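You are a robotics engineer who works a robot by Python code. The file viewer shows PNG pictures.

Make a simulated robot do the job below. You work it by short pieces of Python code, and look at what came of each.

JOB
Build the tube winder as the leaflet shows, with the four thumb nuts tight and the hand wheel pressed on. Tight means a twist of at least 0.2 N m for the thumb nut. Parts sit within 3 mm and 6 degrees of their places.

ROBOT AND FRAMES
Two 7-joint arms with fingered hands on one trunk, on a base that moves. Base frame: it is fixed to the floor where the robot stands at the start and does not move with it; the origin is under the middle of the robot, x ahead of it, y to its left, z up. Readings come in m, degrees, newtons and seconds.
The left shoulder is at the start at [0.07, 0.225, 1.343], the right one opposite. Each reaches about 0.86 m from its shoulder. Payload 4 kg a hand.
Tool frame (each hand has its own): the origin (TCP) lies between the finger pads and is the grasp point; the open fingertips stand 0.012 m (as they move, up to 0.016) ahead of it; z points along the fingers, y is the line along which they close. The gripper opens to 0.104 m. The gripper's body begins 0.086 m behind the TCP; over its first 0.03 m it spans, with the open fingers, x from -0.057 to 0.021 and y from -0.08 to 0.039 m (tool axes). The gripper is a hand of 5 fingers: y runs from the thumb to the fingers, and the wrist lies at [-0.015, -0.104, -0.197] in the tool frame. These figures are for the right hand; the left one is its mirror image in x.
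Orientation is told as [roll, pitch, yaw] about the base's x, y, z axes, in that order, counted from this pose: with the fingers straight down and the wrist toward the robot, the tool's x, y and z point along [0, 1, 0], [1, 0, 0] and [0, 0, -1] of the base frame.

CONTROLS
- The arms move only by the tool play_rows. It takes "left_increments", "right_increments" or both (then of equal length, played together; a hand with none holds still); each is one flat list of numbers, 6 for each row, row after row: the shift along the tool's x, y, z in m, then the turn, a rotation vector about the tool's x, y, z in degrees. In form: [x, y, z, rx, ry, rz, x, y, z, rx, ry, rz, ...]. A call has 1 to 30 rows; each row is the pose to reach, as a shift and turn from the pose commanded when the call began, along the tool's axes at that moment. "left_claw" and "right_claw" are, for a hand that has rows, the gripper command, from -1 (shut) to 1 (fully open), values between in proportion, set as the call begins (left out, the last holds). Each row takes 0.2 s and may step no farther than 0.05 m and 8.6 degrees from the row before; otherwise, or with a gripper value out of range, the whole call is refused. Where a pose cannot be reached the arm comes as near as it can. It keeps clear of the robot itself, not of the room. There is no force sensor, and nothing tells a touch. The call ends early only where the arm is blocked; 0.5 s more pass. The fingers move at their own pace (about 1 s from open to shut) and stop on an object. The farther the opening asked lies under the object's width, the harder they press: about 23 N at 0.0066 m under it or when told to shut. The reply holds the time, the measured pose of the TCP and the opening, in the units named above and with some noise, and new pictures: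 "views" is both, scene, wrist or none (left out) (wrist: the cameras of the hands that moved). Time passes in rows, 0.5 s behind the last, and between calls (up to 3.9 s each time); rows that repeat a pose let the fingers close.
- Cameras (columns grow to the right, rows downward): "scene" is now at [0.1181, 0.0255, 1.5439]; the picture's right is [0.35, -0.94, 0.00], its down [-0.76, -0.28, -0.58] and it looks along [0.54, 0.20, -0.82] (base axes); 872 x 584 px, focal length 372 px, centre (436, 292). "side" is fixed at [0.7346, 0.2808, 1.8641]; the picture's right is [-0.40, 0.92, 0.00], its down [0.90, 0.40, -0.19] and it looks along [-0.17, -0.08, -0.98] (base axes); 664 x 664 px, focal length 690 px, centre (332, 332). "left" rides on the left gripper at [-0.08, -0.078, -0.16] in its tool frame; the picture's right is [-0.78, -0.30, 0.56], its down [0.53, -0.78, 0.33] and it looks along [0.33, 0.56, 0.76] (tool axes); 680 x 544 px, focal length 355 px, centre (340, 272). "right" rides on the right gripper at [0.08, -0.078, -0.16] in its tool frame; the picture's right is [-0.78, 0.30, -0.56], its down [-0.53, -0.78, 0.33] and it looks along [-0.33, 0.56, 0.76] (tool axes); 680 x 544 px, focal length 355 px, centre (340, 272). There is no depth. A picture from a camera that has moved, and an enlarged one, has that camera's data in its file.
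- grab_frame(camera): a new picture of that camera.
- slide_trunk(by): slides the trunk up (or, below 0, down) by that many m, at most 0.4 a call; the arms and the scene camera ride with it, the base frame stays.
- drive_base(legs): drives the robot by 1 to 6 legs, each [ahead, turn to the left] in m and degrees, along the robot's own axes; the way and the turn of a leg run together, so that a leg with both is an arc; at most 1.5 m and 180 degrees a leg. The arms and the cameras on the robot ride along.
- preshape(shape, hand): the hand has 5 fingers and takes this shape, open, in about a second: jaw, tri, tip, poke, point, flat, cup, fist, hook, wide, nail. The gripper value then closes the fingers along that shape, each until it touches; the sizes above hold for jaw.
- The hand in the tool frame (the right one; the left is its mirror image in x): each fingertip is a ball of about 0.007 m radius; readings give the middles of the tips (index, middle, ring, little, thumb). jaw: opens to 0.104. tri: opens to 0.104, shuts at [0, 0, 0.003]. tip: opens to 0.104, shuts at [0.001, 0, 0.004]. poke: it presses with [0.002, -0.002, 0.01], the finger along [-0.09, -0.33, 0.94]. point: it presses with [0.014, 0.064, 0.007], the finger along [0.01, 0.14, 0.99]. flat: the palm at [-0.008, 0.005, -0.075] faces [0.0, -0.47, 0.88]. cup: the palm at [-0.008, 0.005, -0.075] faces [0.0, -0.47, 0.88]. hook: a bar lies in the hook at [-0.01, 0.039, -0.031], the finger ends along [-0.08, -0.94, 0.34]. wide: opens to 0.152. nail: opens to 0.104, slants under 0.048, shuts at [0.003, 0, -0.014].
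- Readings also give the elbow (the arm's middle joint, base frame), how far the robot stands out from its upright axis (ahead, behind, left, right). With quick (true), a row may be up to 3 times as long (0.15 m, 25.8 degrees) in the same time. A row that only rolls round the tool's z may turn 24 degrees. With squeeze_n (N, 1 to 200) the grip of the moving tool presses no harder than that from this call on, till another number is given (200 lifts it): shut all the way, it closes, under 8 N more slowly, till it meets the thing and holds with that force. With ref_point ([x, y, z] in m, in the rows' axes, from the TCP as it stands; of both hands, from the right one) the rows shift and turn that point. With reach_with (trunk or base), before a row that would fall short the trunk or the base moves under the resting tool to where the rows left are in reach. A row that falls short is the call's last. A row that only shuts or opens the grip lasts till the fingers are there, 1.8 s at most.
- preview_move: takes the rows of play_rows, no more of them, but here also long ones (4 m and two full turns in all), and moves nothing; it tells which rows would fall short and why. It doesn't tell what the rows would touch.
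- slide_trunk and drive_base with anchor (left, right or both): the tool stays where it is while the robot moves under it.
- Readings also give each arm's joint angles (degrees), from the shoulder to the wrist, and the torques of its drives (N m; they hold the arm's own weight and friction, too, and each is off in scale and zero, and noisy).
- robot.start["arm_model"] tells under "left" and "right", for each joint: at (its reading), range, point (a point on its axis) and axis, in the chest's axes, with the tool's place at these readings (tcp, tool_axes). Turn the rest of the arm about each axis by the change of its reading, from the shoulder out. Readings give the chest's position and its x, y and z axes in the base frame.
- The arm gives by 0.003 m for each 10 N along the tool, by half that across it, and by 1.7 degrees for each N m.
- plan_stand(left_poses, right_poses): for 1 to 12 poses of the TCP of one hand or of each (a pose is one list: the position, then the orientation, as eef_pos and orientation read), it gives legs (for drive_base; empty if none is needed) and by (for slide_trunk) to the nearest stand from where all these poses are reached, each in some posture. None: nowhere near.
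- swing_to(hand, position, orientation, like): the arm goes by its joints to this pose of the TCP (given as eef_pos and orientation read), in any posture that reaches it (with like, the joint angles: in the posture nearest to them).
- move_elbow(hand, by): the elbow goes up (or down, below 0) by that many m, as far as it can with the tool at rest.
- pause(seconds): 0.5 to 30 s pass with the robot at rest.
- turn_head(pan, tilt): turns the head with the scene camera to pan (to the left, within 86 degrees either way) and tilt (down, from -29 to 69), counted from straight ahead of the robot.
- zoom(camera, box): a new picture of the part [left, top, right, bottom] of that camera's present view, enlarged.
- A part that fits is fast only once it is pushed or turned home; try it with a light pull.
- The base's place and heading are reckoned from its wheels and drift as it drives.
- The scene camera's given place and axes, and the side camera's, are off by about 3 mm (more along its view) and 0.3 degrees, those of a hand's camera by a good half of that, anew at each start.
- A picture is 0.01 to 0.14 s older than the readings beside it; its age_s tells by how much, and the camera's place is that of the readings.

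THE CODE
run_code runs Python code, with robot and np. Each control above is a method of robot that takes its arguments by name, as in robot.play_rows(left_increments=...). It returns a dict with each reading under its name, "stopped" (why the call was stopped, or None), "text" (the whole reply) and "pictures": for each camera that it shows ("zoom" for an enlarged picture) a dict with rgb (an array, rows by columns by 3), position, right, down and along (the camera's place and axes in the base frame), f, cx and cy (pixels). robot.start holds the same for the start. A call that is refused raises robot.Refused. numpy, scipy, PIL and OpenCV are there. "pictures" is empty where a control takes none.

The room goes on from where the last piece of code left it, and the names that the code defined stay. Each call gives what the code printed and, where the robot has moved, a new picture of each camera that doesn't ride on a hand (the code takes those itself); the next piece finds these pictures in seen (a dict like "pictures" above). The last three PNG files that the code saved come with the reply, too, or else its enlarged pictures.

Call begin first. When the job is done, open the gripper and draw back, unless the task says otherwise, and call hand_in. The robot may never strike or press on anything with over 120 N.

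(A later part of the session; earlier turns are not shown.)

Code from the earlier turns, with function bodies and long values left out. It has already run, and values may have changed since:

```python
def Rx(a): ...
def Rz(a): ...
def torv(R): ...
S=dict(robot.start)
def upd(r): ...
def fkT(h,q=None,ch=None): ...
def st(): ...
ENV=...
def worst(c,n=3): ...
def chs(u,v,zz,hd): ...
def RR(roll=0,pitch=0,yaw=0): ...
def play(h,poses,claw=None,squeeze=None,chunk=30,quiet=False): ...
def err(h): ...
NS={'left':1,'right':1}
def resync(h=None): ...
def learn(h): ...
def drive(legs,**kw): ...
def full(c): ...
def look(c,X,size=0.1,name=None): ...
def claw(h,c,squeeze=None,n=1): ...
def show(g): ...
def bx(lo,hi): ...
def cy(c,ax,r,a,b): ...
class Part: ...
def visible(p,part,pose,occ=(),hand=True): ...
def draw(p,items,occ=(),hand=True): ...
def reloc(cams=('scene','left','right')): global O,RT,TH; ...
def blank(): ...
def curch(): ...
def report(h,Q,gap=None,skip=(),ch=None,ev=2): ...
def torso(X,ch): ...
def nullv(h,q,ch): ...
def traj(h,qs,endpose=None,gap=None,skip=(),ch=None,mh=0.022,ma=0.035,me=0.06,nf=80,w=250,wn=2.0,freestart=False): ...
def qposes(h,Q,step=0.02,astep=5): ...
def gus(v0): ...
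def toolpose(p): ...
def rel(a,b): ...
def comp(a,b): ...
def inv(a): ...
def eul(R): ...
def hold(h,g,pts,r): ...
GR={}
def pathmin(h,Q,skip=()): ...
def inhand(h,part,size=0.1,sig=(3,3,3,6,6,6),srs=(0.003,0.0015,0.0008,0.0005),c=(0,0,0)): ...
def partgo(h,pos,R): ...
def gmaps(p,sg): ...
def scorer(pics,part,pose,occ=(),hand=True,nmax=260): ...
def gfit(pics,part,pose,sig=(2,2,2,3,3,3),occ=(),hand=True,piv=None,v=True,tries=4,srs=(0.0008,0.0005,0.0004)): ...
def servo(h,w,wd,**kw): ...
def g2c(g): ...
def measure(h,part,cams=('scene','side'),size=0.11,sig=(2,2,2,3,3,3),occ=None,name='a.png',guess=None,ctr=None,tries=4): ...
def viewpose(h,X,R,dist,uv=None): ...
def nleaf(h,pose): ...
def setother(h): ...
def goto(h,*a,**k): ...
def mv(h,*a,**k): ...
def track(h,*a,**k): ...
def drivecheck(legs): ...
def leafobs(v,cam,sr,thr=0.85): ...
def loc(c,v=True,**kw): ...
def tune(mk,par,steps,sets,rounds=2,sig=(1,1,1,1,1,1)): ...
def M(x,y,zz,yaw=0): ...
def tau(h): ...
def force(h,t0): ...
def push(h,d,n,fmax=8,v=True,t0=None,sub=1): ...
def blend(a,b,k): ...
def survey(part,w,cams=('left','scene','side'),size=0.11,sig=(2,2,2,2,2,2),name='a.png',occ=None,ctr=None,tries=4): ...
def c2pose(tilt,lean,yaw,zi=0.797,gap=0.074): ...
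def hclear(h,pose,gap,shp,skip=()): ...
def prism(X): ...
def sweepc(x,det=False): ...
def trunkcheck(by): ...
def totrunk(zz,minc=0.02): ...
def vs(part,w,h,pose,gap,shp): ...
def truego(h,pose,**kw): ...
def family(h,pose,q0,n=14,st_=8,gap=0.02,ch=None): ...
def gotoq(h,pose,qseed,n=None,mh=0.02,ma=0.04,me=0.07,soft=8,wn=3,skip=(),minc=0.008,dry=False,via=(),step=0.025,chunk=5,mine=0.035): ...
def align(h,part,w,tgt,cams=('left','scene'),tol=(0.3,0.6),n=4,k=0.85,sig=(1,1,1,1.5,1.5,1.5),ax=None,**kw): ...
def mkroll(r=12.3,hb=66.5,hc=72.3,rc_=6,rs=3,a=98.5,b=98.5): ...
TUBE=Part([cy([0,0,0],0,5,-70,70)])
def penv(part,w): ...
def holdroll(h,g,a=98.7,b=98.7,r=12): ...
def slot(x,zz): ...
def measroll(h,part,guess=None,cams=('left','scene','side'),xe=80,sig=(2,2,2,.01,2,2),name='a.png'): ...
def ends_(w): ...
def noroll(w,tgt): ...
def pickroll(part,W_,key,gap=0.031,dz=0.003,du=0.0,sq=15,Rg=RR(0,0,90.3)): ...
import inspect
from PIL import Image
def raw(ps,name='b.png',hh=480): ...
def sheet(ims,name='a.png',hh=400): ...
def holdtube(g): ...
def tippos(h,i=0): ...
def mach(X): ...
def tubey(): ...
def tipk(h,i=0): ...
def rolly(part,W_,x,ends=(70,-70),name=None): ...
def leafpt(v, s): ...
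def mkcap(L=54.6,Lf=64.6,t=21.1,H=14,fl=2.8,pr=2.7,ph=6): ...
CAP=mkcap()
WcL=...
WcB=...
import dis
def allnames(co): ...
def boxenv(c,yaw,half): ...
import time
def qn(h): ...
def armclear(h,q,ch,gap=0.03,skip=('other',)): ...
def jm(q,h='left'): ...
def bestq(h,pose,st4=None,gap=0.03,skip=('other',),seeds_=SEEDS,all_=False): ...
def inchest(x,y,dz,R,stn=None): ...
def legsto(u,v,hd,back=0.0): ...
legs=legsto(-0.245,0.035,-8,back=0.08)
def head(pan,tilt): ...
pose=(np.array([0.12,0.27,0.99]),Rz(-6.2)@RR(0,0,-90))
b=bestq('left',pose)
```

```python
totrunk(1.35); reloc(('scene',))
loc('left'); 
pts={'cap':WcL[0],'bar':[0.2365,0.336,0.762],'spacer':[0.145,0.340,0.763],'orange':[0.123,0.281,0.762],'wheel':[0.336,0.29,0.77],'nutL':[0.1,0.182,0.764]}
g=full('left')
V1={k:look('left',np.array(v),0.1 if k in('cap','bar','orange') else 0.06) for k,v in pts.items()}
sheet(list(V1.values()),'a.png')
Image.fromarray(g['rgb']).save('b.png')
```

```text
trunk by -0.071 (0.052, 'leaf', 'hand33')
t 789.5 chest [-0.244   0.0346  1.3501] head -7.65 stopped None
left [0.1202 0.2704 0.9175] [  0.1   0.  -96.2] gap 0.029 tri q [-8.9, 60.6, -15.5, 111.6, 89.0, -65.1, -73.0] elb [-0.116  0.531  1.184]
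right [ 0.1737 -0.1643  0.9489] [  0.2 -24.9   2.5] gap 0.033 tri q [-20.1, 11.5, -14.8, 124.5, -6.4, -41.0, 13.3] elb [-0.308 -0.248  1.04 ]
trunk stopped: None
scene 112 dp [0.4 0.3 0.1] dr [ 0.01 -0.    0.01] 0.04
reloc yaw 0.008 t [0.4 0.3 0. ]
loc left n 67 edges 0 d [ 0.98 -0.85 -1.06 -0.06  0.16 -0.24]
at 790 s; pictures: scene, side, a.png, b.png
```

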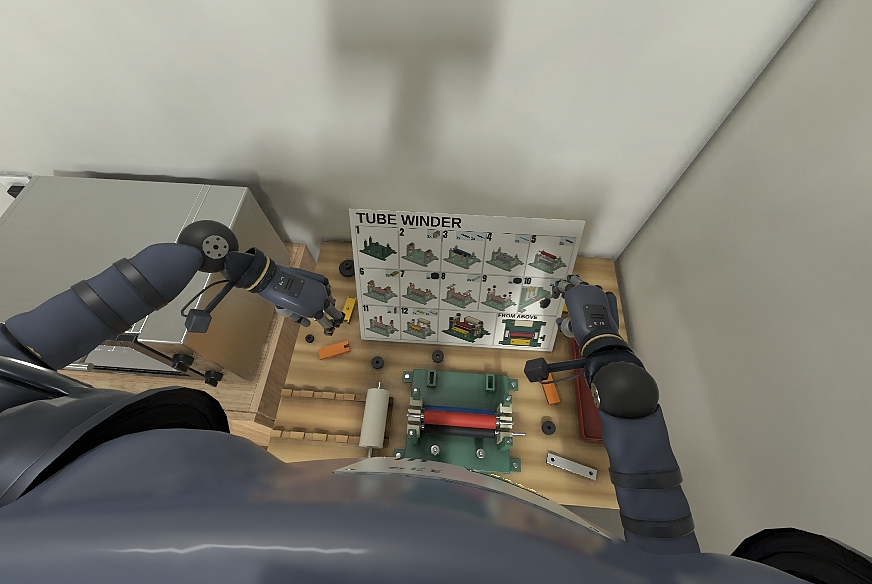

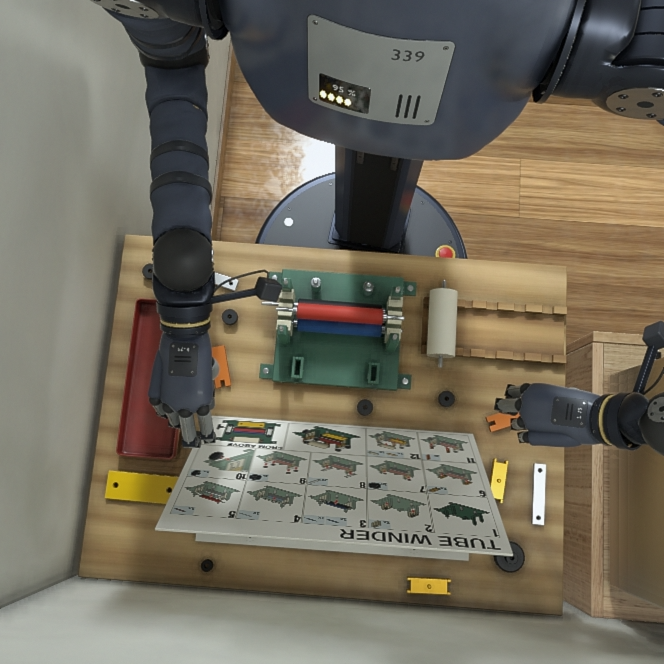

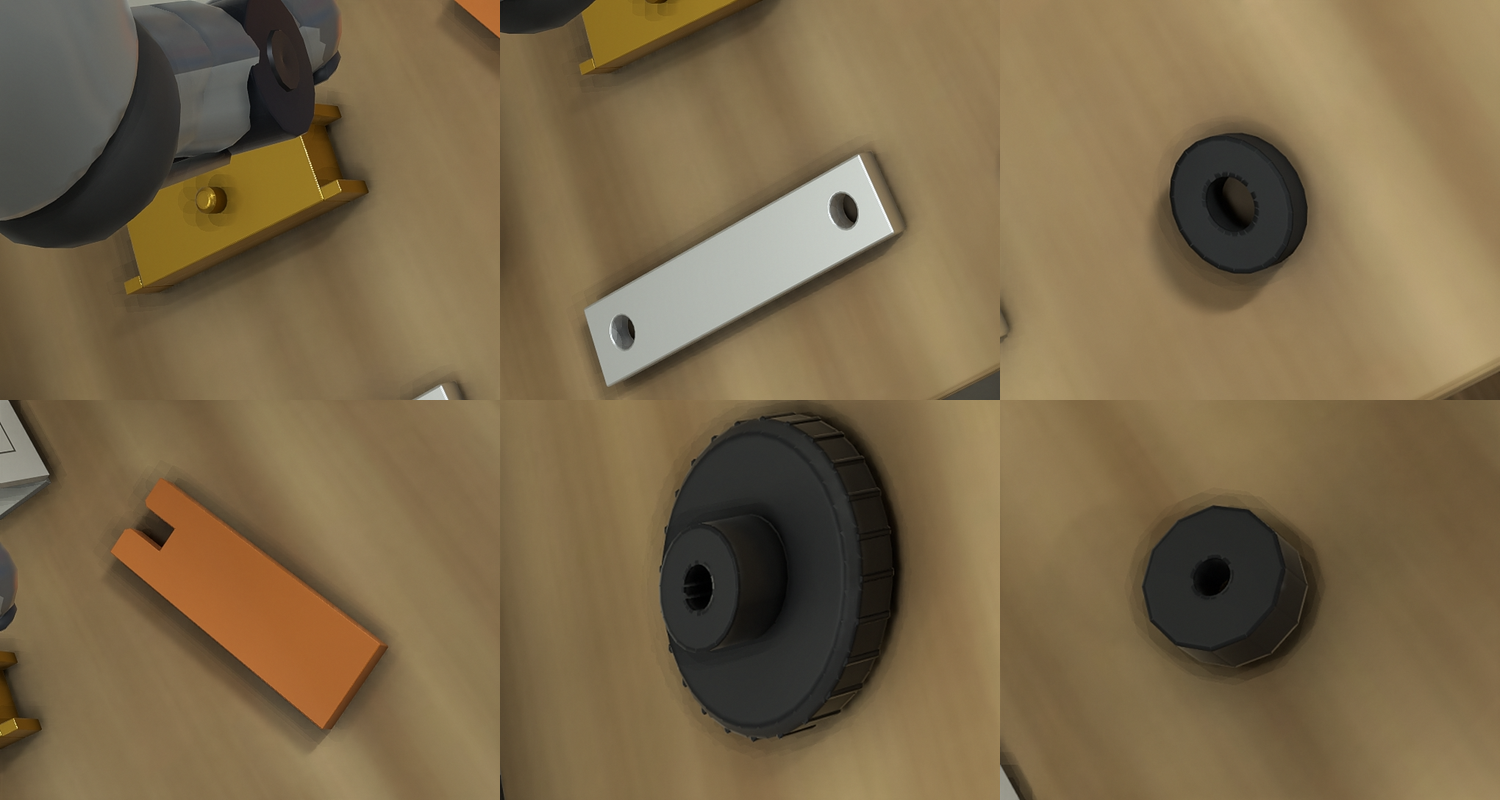

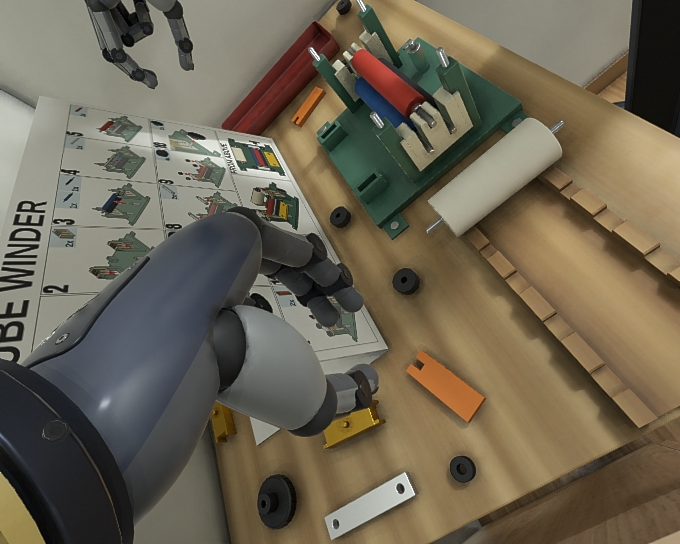

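```python
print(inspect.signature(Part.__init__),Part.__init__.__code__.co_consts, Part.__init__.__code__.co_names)
print(TUBE.P,TUBE.H,TUBE.ds)
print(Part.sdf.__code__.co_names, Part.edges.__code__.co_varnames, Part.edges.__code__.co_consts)
import io,contextlib
b=io.StringIO()
with contextlib.redirect_stdout(b): dis.dis(tune,depth=1)
print([l.split()[-1] for l in b.getvalue().splitlines() if '(' in l][:200])
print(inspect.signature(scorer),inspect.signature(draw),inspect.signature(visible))
blank()
```

```text
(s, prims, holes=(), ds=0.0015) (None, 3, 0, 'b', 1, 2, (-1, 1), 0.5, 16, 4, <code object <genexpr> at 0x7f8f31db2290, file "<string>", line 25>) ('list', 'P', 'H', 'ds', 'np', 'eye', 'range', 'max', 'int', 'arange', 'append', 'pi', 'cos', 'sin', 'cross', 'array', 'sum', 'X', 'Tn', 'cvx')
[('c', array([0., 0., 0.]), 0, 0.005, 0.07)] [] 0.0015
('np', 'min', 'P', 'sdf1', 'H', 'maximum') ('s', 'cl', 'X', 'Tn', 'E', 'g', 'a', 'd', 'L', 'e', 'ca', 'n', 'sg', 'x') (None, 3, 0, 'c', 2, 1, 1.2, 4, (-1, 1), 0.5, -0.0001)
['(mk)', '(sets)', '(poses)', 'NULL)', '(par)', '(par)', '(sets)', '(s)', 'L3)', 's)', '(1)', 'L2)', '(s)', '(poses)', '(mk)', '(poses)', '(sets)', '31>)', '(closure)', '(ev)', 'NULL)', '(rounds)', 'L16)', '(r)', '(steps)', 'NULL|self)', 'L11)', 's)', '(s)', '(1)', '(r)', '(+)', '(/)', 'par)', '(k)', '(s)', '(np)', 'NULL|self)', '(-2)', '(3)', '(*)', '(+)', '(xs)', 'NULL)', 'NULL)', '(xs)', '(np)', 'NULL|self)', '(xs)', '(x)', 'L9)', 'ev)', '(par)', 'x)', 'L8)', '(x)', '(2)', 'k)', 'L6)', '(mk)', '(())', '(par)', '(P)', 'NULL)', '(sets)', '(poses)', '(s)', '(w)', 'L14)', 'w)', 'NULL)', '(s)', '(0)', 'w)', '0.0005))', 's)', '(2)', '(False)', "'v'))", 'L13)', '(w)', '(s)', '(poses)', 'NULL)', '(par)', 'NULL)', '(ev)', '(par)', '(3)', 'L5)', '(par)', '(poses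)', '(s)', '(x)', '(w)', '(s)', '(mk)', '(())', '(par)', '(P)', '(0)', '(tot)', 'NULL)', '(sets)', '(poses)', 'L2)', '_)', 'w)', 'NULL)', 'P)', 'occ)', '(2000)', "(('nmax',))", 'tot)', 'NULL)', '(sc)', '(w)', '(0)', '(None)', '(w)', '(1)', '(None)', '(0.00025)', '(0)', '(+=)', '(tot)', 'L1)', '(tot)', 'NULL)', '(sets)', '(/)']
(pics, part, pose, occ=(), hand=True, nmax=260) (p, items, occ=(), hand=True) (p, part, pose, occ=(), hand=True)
at 790 s; pictures: a.png
```

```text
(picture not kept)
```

```python
def mkbar(L=90,W=18,H=6,hp=36,hr=3.5):return Part([bx([-L/2,-W/2,0],[L/2,W/2,H])],[cy([s*hp,0,0],2,hr,-0.001,H+0.001) for s in(-1,1)])
def mkring(r=9,H=10,hr=3.3):return Part([cy([0,0,0],2,r,0,H)],[cy([0,0,0],2,hr,-0.001,H+0.001)],ds=0.001)
def mkfork(L=70,W=22,H=7,nw=7,nd=9):return Part([bx([-L/2,-W/2,0],[L/2-nd,W/2,H]),bx([L/2-nd,nw/2,0],[L/2,W/2,H]),bx([L/2-nd,-W/2,0],[L/2,-nw/2,H])])
def mkwheel(r=22,H=8,rh=8,Hh=20,hr=3):return Part([cy([0,0,0],2,r,0,H),cy([0,0,0],2,rh,H-1,Hh)],[cy([0,0,0],2,hr,H,Hh+0.001)],ds=0.001)
loc('scene',v=False)
def views(k,size):return [V1[k]]+[look(c,np.array(pts[k]),size) for c in ('scene','side')]
SET={}
for k,P,pos,yaw,size in (('cap',CAP,WcL[0],-6.2,0.1),('bar',mkbar(),[0.2365,0.336,0.758],-3,0.11),('spacer',mkring(),[0.145,0.340,0.758],0,0.06),('orange',mkfork(),[0.123,0.281,0.758],-72,0.1),('wheel',mkwheel(),[0.336,0.29,0.758],0,0.07),('nutL',mkring(12.2,12,2.8),[0.1,0.182,0.758],0,0.06)):
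    pics=views(k,size); w=gfit(pics,P,(np.array(pos),Rz(yaw)),sig=(3,3,.05,.01,.01,4 if k in('cap','bar','orange') else .01),occ=[],tries=6); SET[k]=(pics,w,P)
sheet([draw(SET[k][0][0],[(SET[k][2],SET[k][1])]) for k in SET],'a.png')
sheet([draw(SET[k][0][2],[(SET[k][2],SET[k][1])]) for k in SET],'b.png')
```

```text
gfit [222.  265.4 758.1] [-0.    0.   -6.18] scores [0.68, 0.68, 0.68, 0.68, 0.68, 0.67] final 0.66
gfit [237.5 330.1 758. ] [-0.   -0.   -0.46] scores [0.63, 0.63, 0.62, 0.62, 0.62, 0.62] final 0.58
gfit [146.5 339.4 758. ] [-0. -0. -0.] scores [0.71, 0.71, 0.71, 0.71, 0.71, 0.71] final 0.71
gfit [122.7 280.9 758. ] [ -0.     0.   -68.61] scores [0.42, 0.42, 0.42, 0.41, 0.4, 0.4] final 0.41
gfit [335.7 288.3 758. ] [-0. -0.  0.] scores [0.3, 0.3, 0.3, 0.3, 0.29, 0.29] final 0.29
gfit [101.7 179.7 758. ] [-0.  0. -0.] scores [0.47, 0.47, 0.46, 0.46, 0.46, 0.46] final 0.47
at 790 s; pictures: a.png, b.png
```

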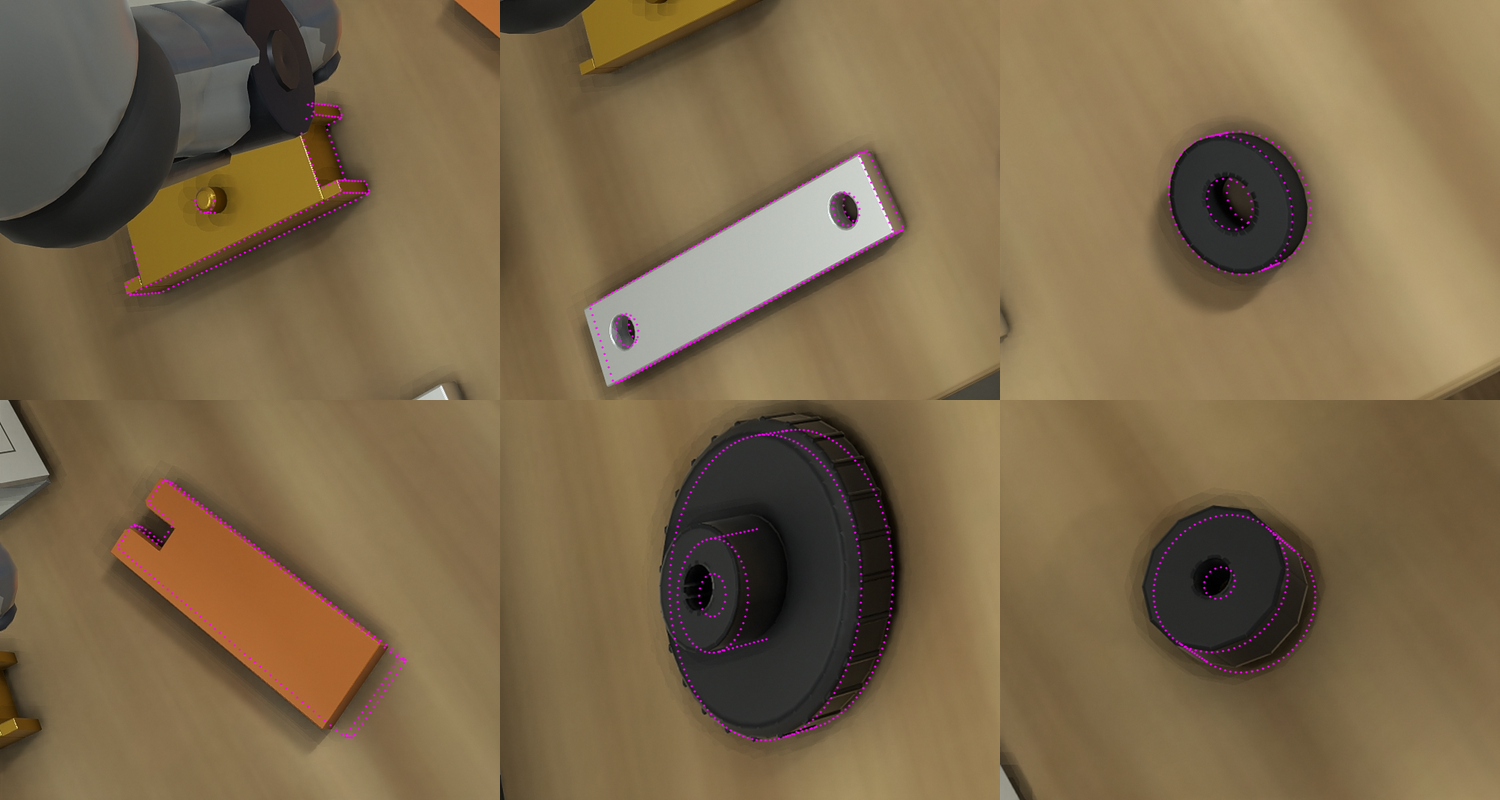

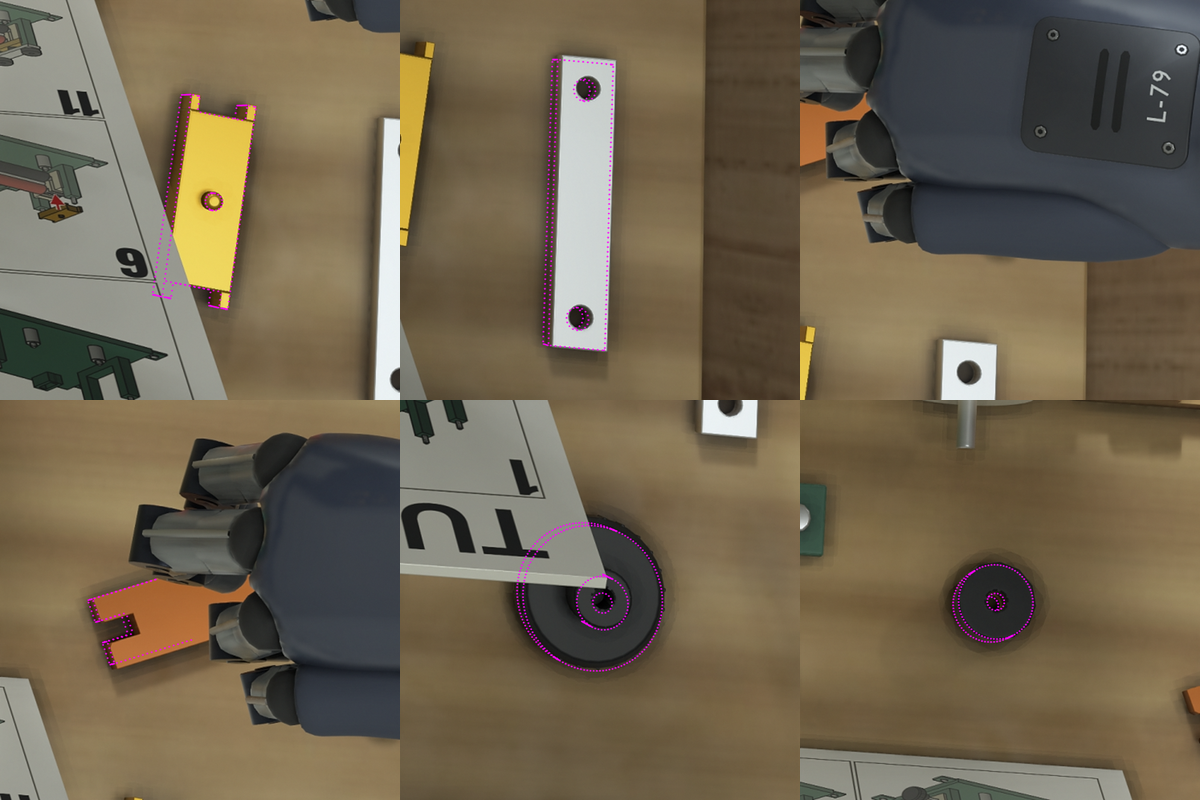

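```python
t0=time.time()
PAR={}
spec={'cap':(mkcap,dict(L=54.6,Lf=64.6,t=21.1,H=14,fl=2.8,pr=2.7,ph=6),dict(L=.4,Lf=.4,t=.3,H=.5,fl=.2,pr=.2,ph=.5)),
'bar':(mkbar,dict(L=91.5,W=18,H=6,hp=36,hr=3.6),dict(L=.5,W=.3,H=.4,hp=.2,hr=.2)),
'spacer':(mkring,dict(r=9,H=10,hr=3.5),dict(r=.2,H=.5,hr=.2)),
'orange':(mkfork,dict(L=65,W=22.5,H=7,nw=7,nd=9),dict(L=.8,W=.4,H=.5,nw=.3,nd=.5)),
'wheel':(mkwheel,dict(r=23,H=9,rh=9,Hh=23,hr=3),dict(r=.5,H=.6,rh=.4,Hh=1,hr=.2)),
'nutL':(mkring,dict(r=12,H=14,hr=3),dict(r=.3,H=.8,hr=.2))}
for k,(mk,par,steps) in spec.items():
    pics,w,P=SET[k]
    if k=='orange': w=(w[0]+w[1]@[0.0025,0,0],w[1])
    if k=='bar': w=(w[0]+[-0.0005,0,0],w[1])
    sg=(2,2,.05,.01,.01,2 if k in('cap','bar','orange') else .01)
    w=gfit(pics,mk(**par),w,sig=sg,occ=[],v=False)
    b=io.StringIO()
    with contextlib.redirect_stdout(b): par,ws=tune(mk,par,steps,[(pics,w,[])],rounds=3,sig=sg)
    P=mk(**par);w=gfit(pics,P,ws[0],sig=sg,occ=[]);SET[k]=(pics,w,P);PAR[k]=par;print(k,{a:round(float(v),2) for a,v in par.items()})
print(time.time()-t0)
sheet([draw(SET[k][0][0],[(SET[k][2],SET[k][1])]) for k in SET],'a.png')
sheet([draw(SET[k][0][1],[(SET[k][2],SET[k][1])]) for k in SET],'b.png')
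```

```text
gfit [221.9 265.4 758.2] [-0.    0.   -6.15] scores [0.72, 0.72, 0.72, 0.71] final 0.71
cap {'L': 54.4, 'Lf': 65.0, 't': 20.8, 'H': 14.25, 'fl': 2.8, 'pr': 3.0, 'ph': 5.0}
gfit [237.4 330.2 758.1] [-0.   -0.   -0.58] scores [0.73, 0.73, 0.72, 0.72] final 0.72
bar {'L': 91.42, 'W': 17.95, 'H': 7.47, 'hp': 35.87, 'hr': 3.47}
gfit [146.7 339.5 758. ] [ 0. -0.  0.] scores [0.78, 0.78, 0.78, 0.78] final 0.77
spacer {'r': 8.87, 'H': 9.17, 'hr': 3.7}
gfit [123.8 278.9 758. ] [ -0.     0.   -68.65] scores [0.63, 0.63, 0.63, 0.63] final 0.61
orange {'L': 65.4, 'W': 22.97, 'H': 8.83, 'nw': 6.0, 'nd': 10.5}
gfit [333.8 287.4 758.1] [0. 0. 0.] scores [0.55, 0.55, 0.55, 0.55] final 0.53
wheel {'r': 22.83, 'H': 10.1, 'rh': 8.47, 'Hh': 24.33, 'hr': 3.37}
gfit [101.7 179.6 758.1] [-0.  0. -0.] scores [0.66, 0.66, 0.66, 0.66] final 0.66
nutL {'r': 12.45, 'H': 15.2, 'hr': 3.57}
27.122632026672363
at 790 s; pictures: a.png, b.png
```

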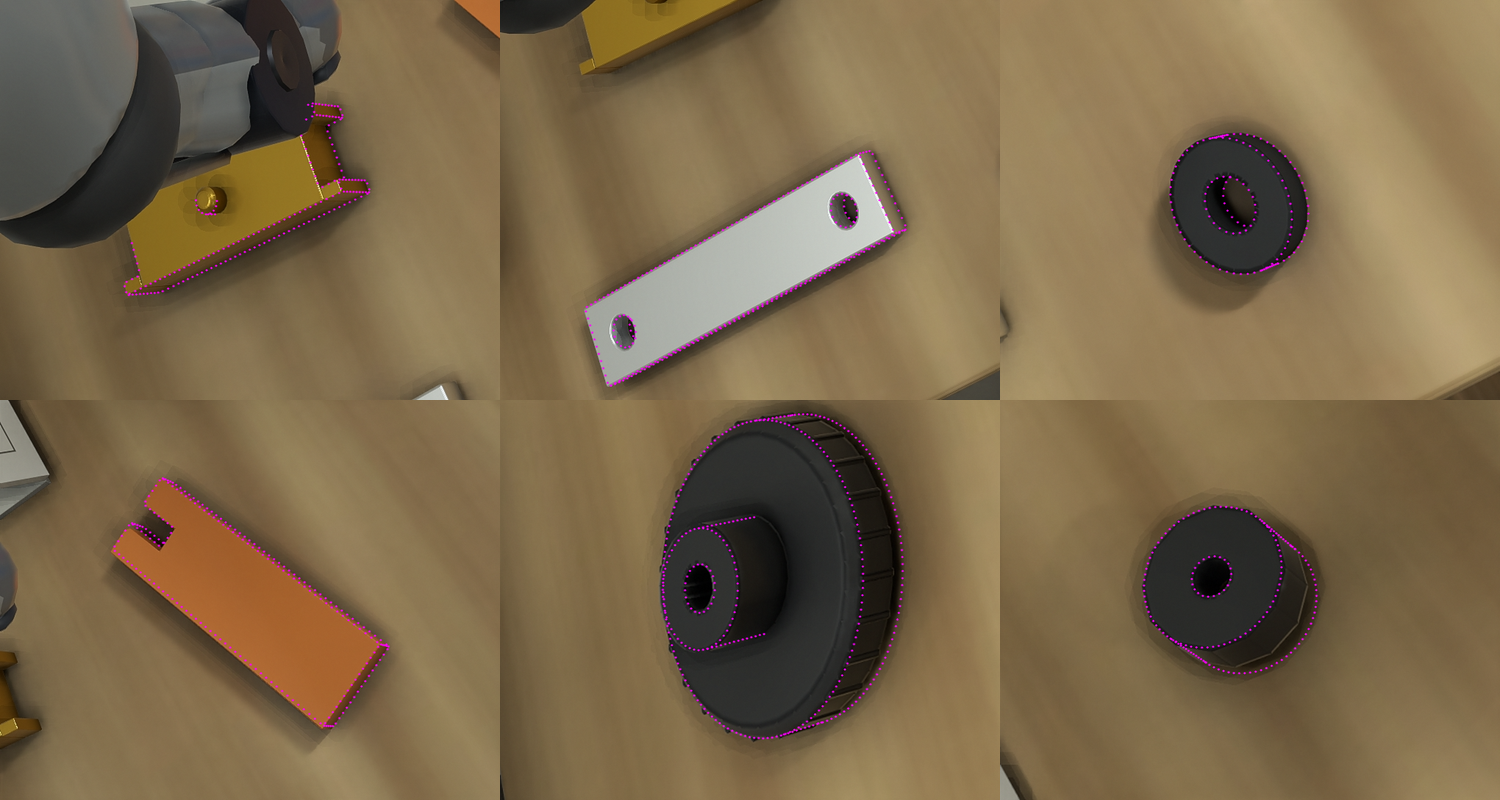

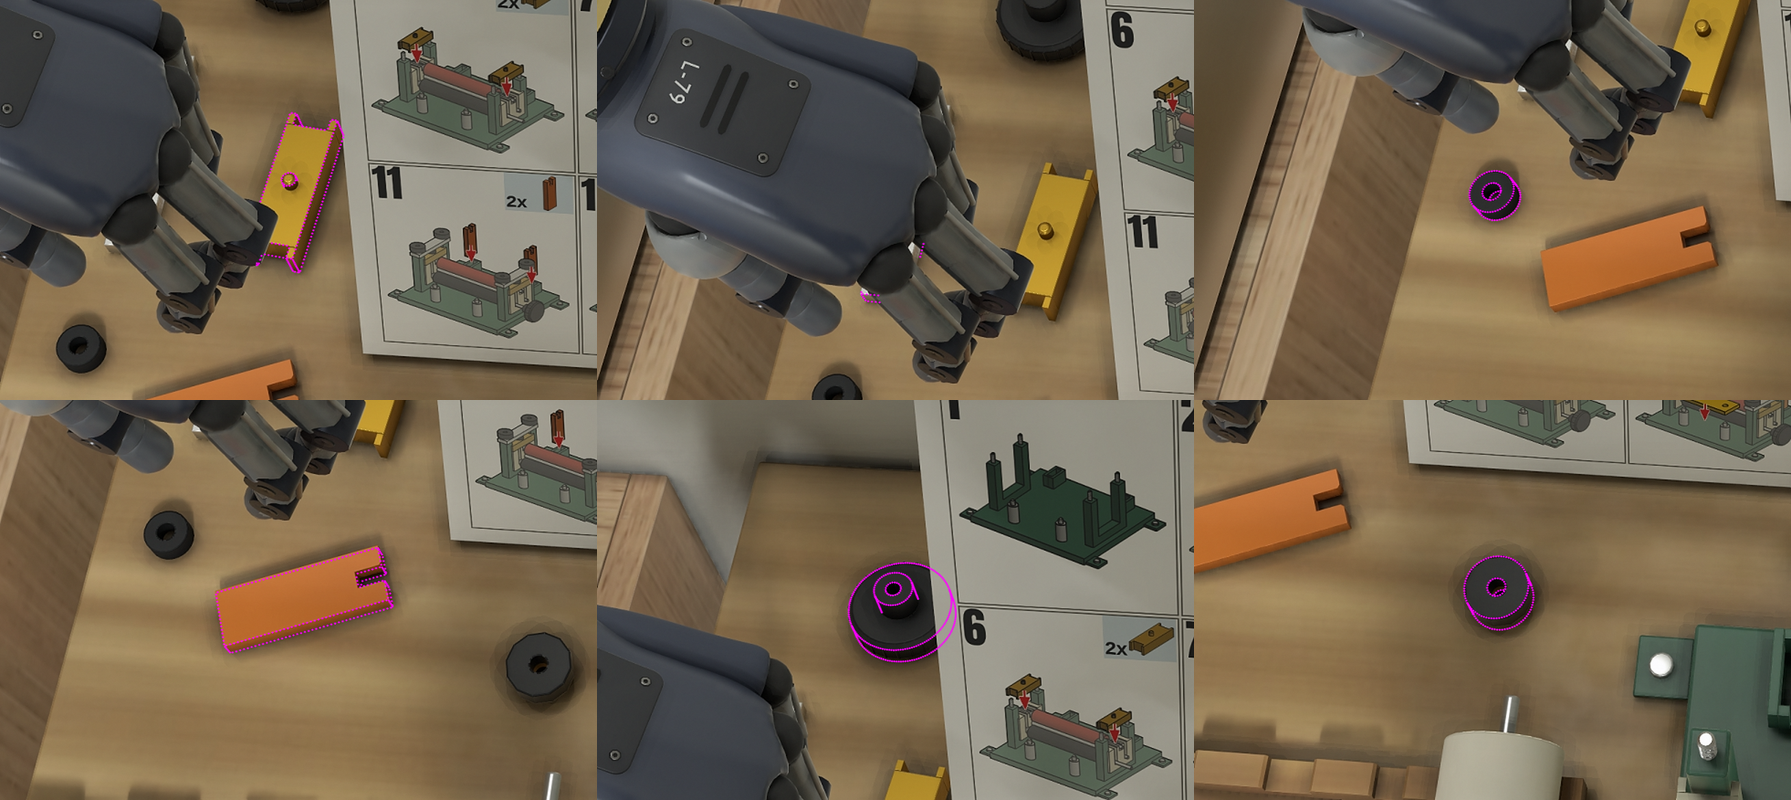

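```python
CAP=mkcap(L=54.5,Lf=64.8,t=20.9,H=14,fl=2.8,pr=2.9,ph=5.5);BAR=SET['bar'][2];SPACER=SET['spacer'][2];FORK=SET['orange'][2];WHEEL=SET['wheel'][2];NUT=SET['nutL'][2]
WcL=SET['cap'][1];WbL=SET['bar'][1];WsL=SET['spacer'][1];WoL=SET['orange'][1];Ww=SET['wheel'][1];WnL=SET['nutL'][1]
ENV['barL']=penv(BAR,WbL);ENV['spacerL']=penv(SPACER,WsL);ENV['orangeL']=penv(FORK,WoL);ENV['wheel']=penv(WHEEL,Ww);ENV['nutL']=penv(NUT,WnL);ENV['capB']=penv(CAP,WcB)
Rc=Rz(-6.15)@Rx(-3)@RR(0,0,-90); gpc=WcL[0]+[0,0,0.0135]
way=[(gpc+[-0.01,0.022,0.075],Rz(-6.15)@RR(0,0,-90)),(gpc+[0,0.014,0.04],Rz(-6.15)@RR(0,0,-90)),(gpc+[0,0.003,0.022],Rc),(gpc,Rc)]
for p_ in way: print(worst(hclear('left',p_,0.029,'tri',('other',)),3), bestq('left',p_)[1:])
goto('left',way[0],dry=True); print(worst(pathmin('left',goto.Q)) if False else '')
blank()
```

```text
[(0.007, 'leaf', 29), (0.0326, 'oven', 0), (0.0722, 'barL', 19)] (array([ 17.,  53., -39.,  82.,  95., -65., -88.]), (0.034, 'oven', 'fore6'), 50)
[(0.0094, 'leaf', 30), (0.0198, 'oven', 0), (0.0408, 'barL', 19)] (array([  9.,  23.,   2.,  73.,  59., -90., -99.]), (0.021, 'oven', 'fore6'), 25)
[(0.0081, 'leaf', 28), (0.0177, 'oven', 0), (0.0246, 'table', 19)] (array([  10.,   22.,    2.,   68.,   61.,  -89., -102.]), (0.019, 'oven', 'fore5'), 26)
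[(0.0026, 'table', 19), (0.0091, 'leaf', 21), (0.0207, 'oven', 0)] (array([  12.,   21.,    2.,   63.,   60.,  -86., -106.]), (0.022, 'oven', 'fore6'), 29)
plan left n 8 cost 60 ik 0.0 [(0.007, 'leaf', 'hand29'), (0.033, 'oven', 'hand1')] qend [ 11  46 -25  82  86 -73 -88]
at 790 s; pictures: a.png
```

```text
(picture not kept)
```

```python
way[0]=(gpc+[-0.012,0.028,0.075],way[0][1])
goto('left',way[0],minc=0.006,step=0.02)
truego('left',way[1],step=0.008,minc=0.004)
truego('left',way[2],step=0.006,minc=0.004)
wk=survey(CAP,WcL,cams=('left','side'),sig=(1,1,.2,.01,.01,1),occ=[],size=0.1)
tp=toolpose(survey.pics[0]);print('cap in tool',(rel(tp,wk)[0]*1000).round(1),(tp[0]-wk[0])*1000,eul(tp[1]),S['left_fingertips'])
```

```text
plan left n 8 cost 39 ik 0.0 [(0.013, 'leaf', 'hand29'), (0.029, 'oven', 'hand1')] qend [ 11  47 -24  82  87 -73 -89]
true-cmd [-1.8 -1.5  0.2] [ 0.21  0.13 -0.01]
left [0.2239 0.2807 0.8116] [  0.    0.  -96.2] err [ 0.8 -1.   0.2] [ 0.19 -0.12 -0.15] gap 0.029 q [ 14  42 -27  73  84 -72 -92] [(0.012, 'leaf', 'hand30'), (0.015, 'oven', 'fore5')]
true-cmd [-1.7 -1.   0.2] [0.19 0.11 0.02]
left [0.2234 0.2693 0.7935] [  0.   -3.  -96.2] err [-0.7 -0.6 -0.1] [ 0.2  -0.02 -0.15] gap 0.029 q [ 15  39 -27  68  86 -71 -97] [(0.008, 'oven', 'fore4'), (0.009, 'leaf', 'hand28')]
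gfit [221.8 265.2 758.6] [-0.    0.   -6.26] scores [0.74, 0.74, 0.74, 0.74] final 0.74
cap in tool [ 0.8  1.3 35.5] [-0.3632  3.0875 35.4433] [177.23   0.15  -6.16] [[-0.009, 0.0214, 0.004], [0.0089, 0.022, 0.004], [0.025, -0.008, -0.0562], [0.0356, -0.0076, -0.0618], [-0.0004, -0.0219, 0.0034]]
at 796 s; pictures: scene, side, a.png
```

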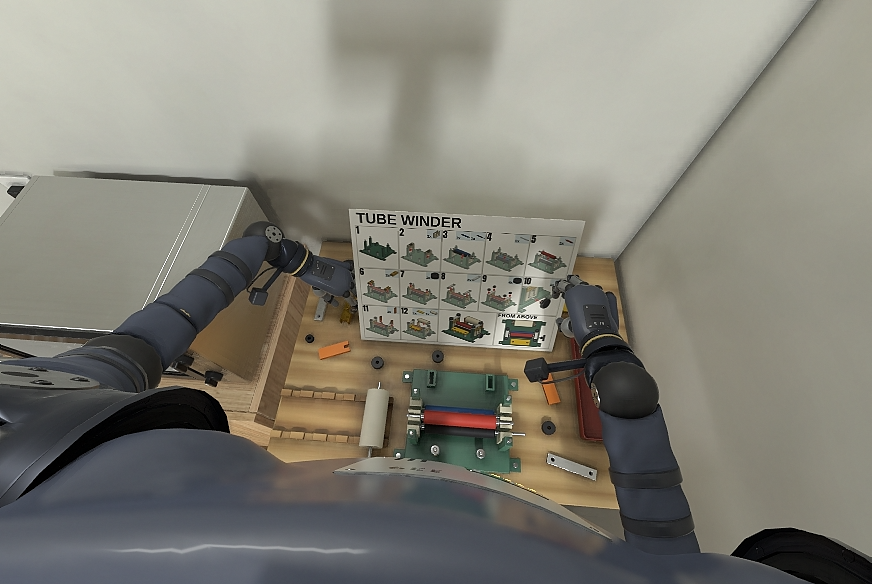

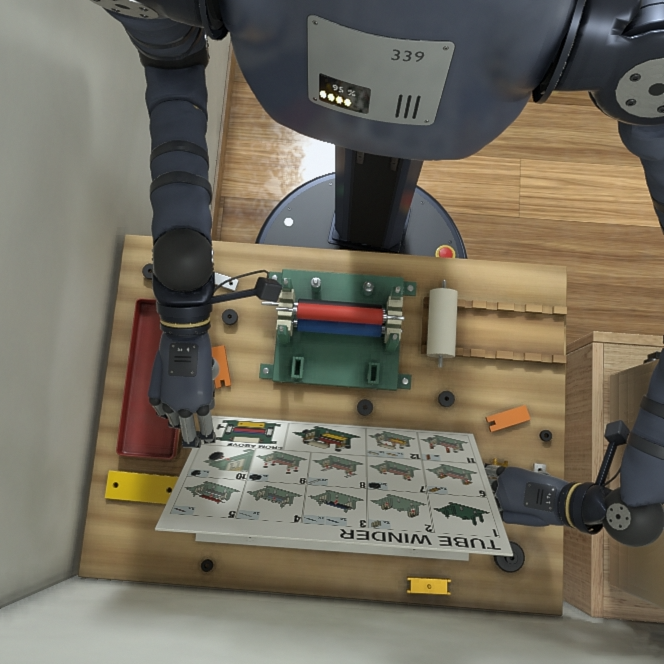

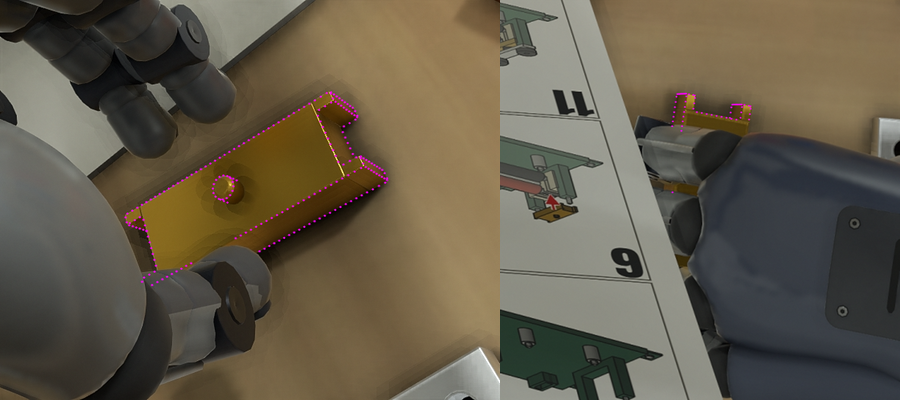

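```python
def fam(h,pose,q0=None,gap=0.03,n=8,st_=6):
    q0=qn(h) if q0 is None else q0
    out=family(h,pose,q0,n=n,st_=st_,gap=gap)
    return out
o=fam('left',(gpc,Rc)); print(type(o),o[:2] if o else o)
blank()
```

```text
<class 'list'> [(-7, array([  26.8237,   45.5175,  -56.6262,   62.975 ,  107.6185,  -56.5293, -102.318 ])), (-6, array([  24.8773,   44.5355,  -52.3722,   62.9748,  104.4883,  -58.2539, -101.7289]))]
at 796 s; pictures: a.png
```

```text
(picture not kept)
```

```python
def fam(h,pose,q0=None,gap=0.03,n=8,st_=6,stn=None):
    q0=qn(h) if q0 is None else q0; ch=chs(*(stn or curch()))
    for i,q in sorted(family(h,pose,q0,n=n,st_=st_,gap=gap,ch=ch),key=lambda a:a[0]):
        print(i,q.round(0).astype(int).tolist(),'elb',fkT(h,q,ch)[2][3].round(3),armclear(h,q,ch,gap))
fam('left',(gpc,Rc),n=9,st_=10); st(); blank()
```

```text
-8 [40, 49, -83, 63, 128, -47, -108] elb [0.038 0.462 1.175] (0.005, 'oven', 'fore5')
-7 [37, 48, -76, 63, 122, -49, -106] elb [0.029 0.461 1.166] (0.005, 'oven', 'fore5')
-6 [33, 48, -69, 63, 117, -52, -105] elb [0.02  0.46  1.156] (0.005, 'oven', 'fore5')
-5 [30, 47, -62, 63, 112, -54, -103] elb [0.011 0.457 1.146] (0.004, 'oven', 'fore4')
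-4 [26, 45, -55, 63, 107, -57, -102] elb [0.002 0.453 1.136] (0.003, 'oven', 'fore4')
-3 [23, 43, -48, 63, 101, -60, -101] elb [-0.006  0.448  1.125] (0.002, 'oven', 'fore4')
-2 [20, 41, -41, 63, 96, -63, -101] elb [-0.015  0.441  1.114] (0.002, 'oven', 'fore4')
-1 [18, 39, -34, 63, 91, -67, -100] elb [-0.023  0.432  1.103] (0.003, 'oven', 'fore4')
0 [16, 36, -27, 63, 85, -70, -101] elb [-0.03   0.421  1.093] (0.005, 'oven', 'fore4')
1 [14, 33, -21, 63, 80, -74, -101] elb [-0.036  0.409  1.082] (0.007, 'oven', 'fore4')
2 [13, 30, -14, 63, 74, -77, -102] elb [-0.041  0.395  1.072] (0.011, 'oven', 'fore4')
3 [12, 26, -8, 63, 69, -81, -103] elb [-0.045  0.379  1.063] (0.016, 'oven', 'fore4')
4 [12, 23, -1, 63, 63, -84, -105] elb [-0.047  0.363  1.055] (0.021, 'oven', 'fore5')
5 [12, 19, 5, 63, 57, -87, -107] elb [-0.048  0.345  1.049] (0.022, 'oven', 'fore6')
6 [12, 15, 11, 63, 51, -91, -109] elb [-0.046  0.327  1.044] (0.022, 'oven', 'fore6')
7 [13, 12, 17, 63, 45, -93, -111] elb [-0.044  0.309  1.041] (0.022, 'oven', 'fore6')
8 [14, 9, 22, 63, 39, -96, -114] elb [-0.039  0.291  1.04 ] (0.022, 'oven', 'fore6')
t 795.9 chest [-0.2433  0.0348  1.3501] head -7.64 stopped None
left [0.2228 0.2688 0.7934] [  0.   -2.8 -96.3] gap 0.029 tri q [14.7, 38.6, -26.6, 68.2, 85.8, -71.2, -97.1] elb [-0.037  0.433  1.099]
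right [ 0.1727 -0.163   0.9484] [  0.2 -24.9   2.5] gap 0.033 tri q [-20.1, 11.5, -14.8, 124.5, -6.4, -41.0, 13.3] elb [-0.307 -0.248  1.04 ]
at 796 s; pictures: a.png
```

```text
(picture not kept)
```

```python
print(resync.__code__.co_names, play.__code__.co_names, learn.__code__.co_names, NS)
def elbow(h,by):
    r=robot.move_elbow(hand=h,by=float(by)); upd(r); print('elbow',r['stopped'],qn(h).round(0),armclear(h,qn(h),chs(*curch())),err(h)); return r
r=elbow('left',-0.035); print(r['text'][:300])
st(); blank()
```

```text
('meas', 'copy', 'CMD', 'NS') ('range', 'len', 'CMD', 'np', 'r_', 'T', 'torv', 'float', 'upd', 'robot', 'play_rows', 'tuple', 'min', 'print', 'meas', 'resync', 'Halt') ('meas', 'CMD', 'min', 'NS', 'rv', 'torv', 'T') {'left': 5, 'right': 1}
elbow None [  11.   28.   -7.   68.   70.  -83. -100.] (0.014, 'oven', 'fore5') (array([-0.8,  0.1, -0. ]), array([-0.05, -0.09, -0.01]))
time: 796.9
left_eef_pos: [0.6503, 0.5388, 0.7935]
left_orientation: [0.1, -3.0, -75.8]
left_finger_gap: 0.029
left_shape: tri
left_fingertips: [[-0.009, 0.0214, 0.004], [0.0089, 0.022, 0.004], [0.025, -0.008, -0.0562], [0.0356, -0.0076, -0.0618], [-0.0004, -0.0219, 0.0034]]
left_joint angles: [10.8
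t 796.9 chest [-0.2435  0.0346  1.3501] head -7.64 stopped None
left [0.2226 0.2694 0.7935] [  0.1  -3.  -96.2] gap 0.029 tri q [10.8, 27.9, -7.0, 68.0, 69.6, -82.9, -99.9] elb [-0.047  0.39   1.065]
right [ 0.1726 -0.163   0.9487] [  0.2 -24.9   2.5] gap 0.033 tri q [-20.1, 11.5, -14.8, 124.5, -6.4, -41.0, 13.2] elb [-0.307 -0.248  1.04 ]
at 797 s; pictures: scene, side, a.png
```

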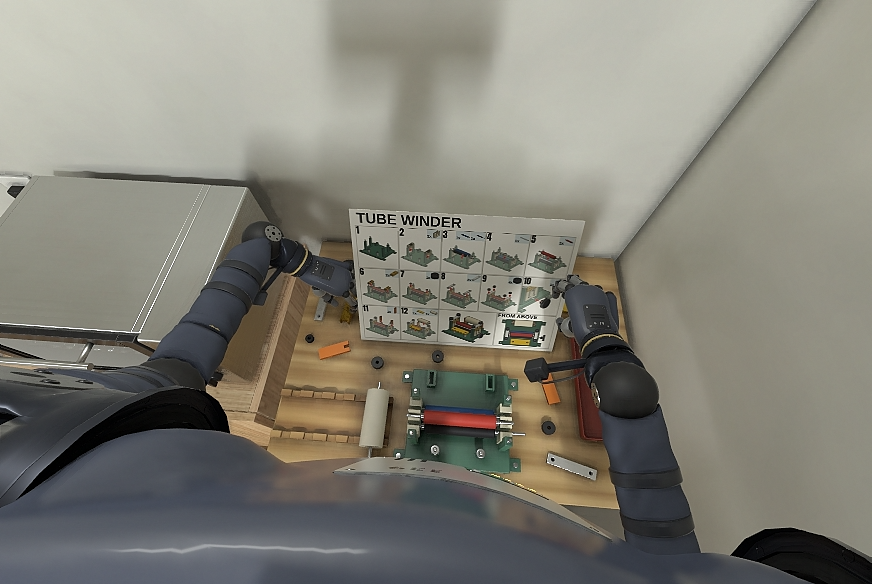

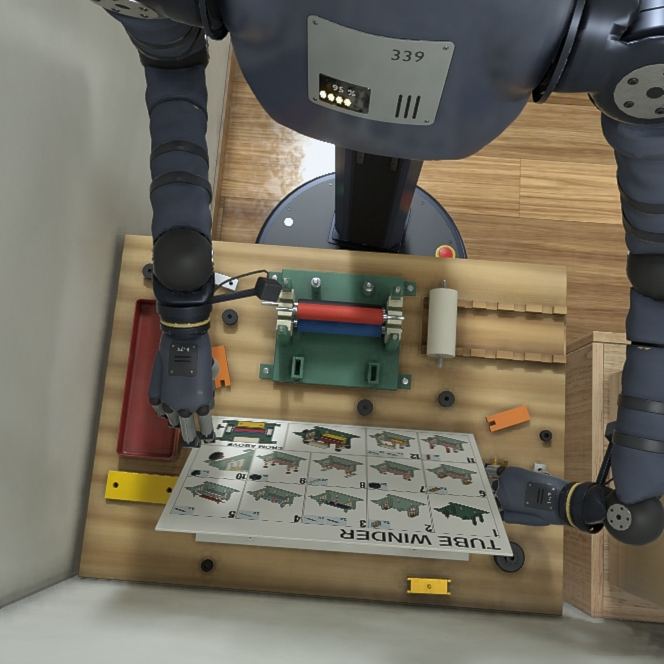

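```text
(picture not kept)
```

```python
elbow('left',-0.012)
mv('left',d=[0.0003,-0.0025,-0.008],free=False,check=False,v=False,step=0.004)
print(push('left',[0,-0.0003,-0.0145],4,fmax=4),armclear('left',qn('left'),chs(*curch())))
print(claw('left',-1,squeeze=15,n=3),S['left_fingertips'])
GR['left']=rel((WcL[0]+[0,0,0.0135],Rc),WcL)
mv('left',d=[0,0.003,0.02],free=False,check=False,v=False,step=0.005)
mv('left',d=[0,0.011,0.02],R=way[1][1],free=False,check=False,v=False,step=0.006)
print(S['left_finger_gap'],armclear('left',qn('left'),chs(*curch())))
CAPP=[[x,y,7] for x in(-26,-13,0,13,26) for y in(-4,4)]
hold('left',GR['left'],CAPP,8)
g2,im=inhand('left',CAP,c=(0,0,0.007)); sheet([im])
```

```text
elbow None [  10.   24.   -1.   68.   64.  -86. -101.] (0.017, 'oven', 'fore5') (array([-1. , -0.1, -0. ]), array([ 0.15, -0.12, -0.11]))
3.6 [-0.0, 0.0, 0.0] [0.4, 0.0, 1.1]
7.3 [1.8, 0.0, -0.4] [-1.5, 0.9, -0.1]
10.9 [0.5, -0.2, -0.5] [0.3, 1.0, -0.1]
14.5 [0.2, 0.9, 3.0] [0.2, 0.9, 2.1]
True (0.02, 'oven', 'fore5')
0.016 [[-0.0091, 0.0131, 0.0038], [0.0086, 0.0142, 0.004], [0.0258, -0.0067, -0.0614], [0.0358, -0.0063, -0.0668], [0.0005, -0.0164, 0.0032]]
0.0159 (0.02, 'oven', 'fore5')
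inhand [-0.1 -2.1 15.3] [-178.67   -0.03   -2.04] moved [-0.1 -1.4  1.9] [-1.7  0.  -2. ]
at 805 s; pictures: scene, side, a.png
```

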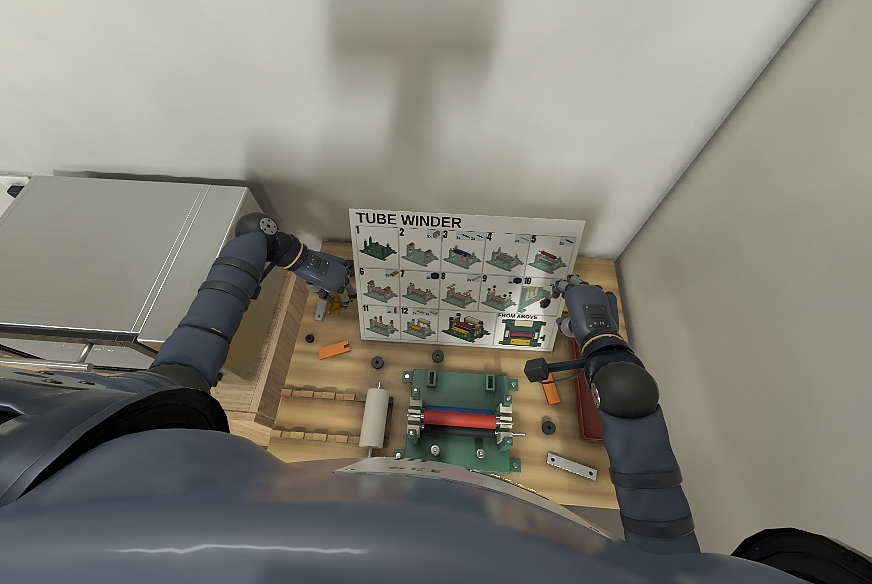

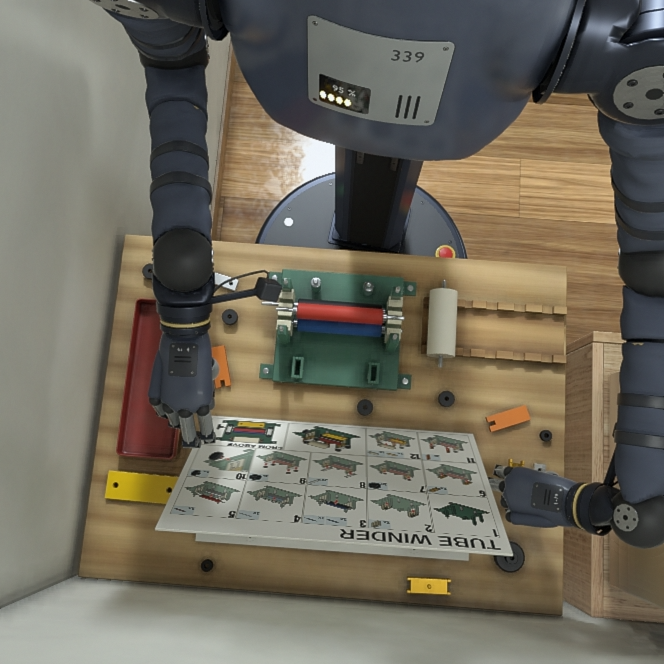

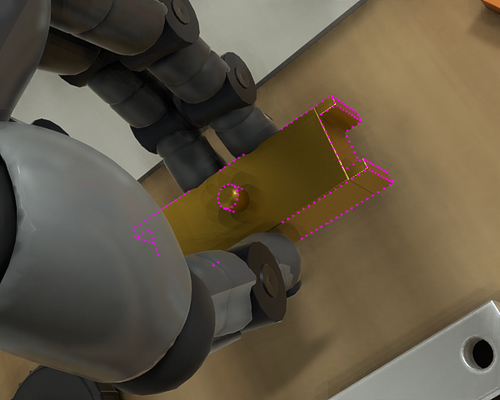

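```python
hold('left',g2,CAPP,8)
mv('left',*way[0],step=0.01,minc=0.004)
tg=M(0,84,135,0); tp=partgo('left',*tg); print(eul(tp[1]))
goto('left',tp,via=[(np.array([0.13,0.27,0.92]),RR(0,0,-93))],minc=0.006)
w=measure('left',CAP,cams=('scene','side'))
def off(w,tg): return ((w[0]-tg[0])*1000).round(2),torv(w[1]@tg[1].T).round(2)
print(off(w,tg))
```

```text
left [0.2098 0.2934 0.8467] [ -0.1   0.  -96.2] err [-0.4 -0.2 -0.3] [ 0.25  0.48 -0.15] gap 0.0159 q [  6  28   2  82  65 -93 -93] [(0.017, 'leaf', 'hand29'), (0.029, 'oven', 'hand0')]
[178.68  -0.08  -1.8 ]
plan left n 13 cost 349 ik 0.0 [(-0.006, 'leaf', 'hand43'), (0.02, 'postL', 'held')] qend [-26  15 -16 132  39 -84 -60]
Traceback (most recent call last):
  File "code166", line 4, in <module>
    goto('left',tp,via=[(np.array([0.13,0.27,0.92]),RR(0,0,-93))],minc=0.006)
    ~~~~^^^^^^^^^^^^^^^^^^^^^^^^^^^^^^^^^^^^^^^^^^^^^^^^^^^^^^^^^^^^^^^^^^^^^
Halt: plan not clear
at 806 s; pictures: scene, side
```

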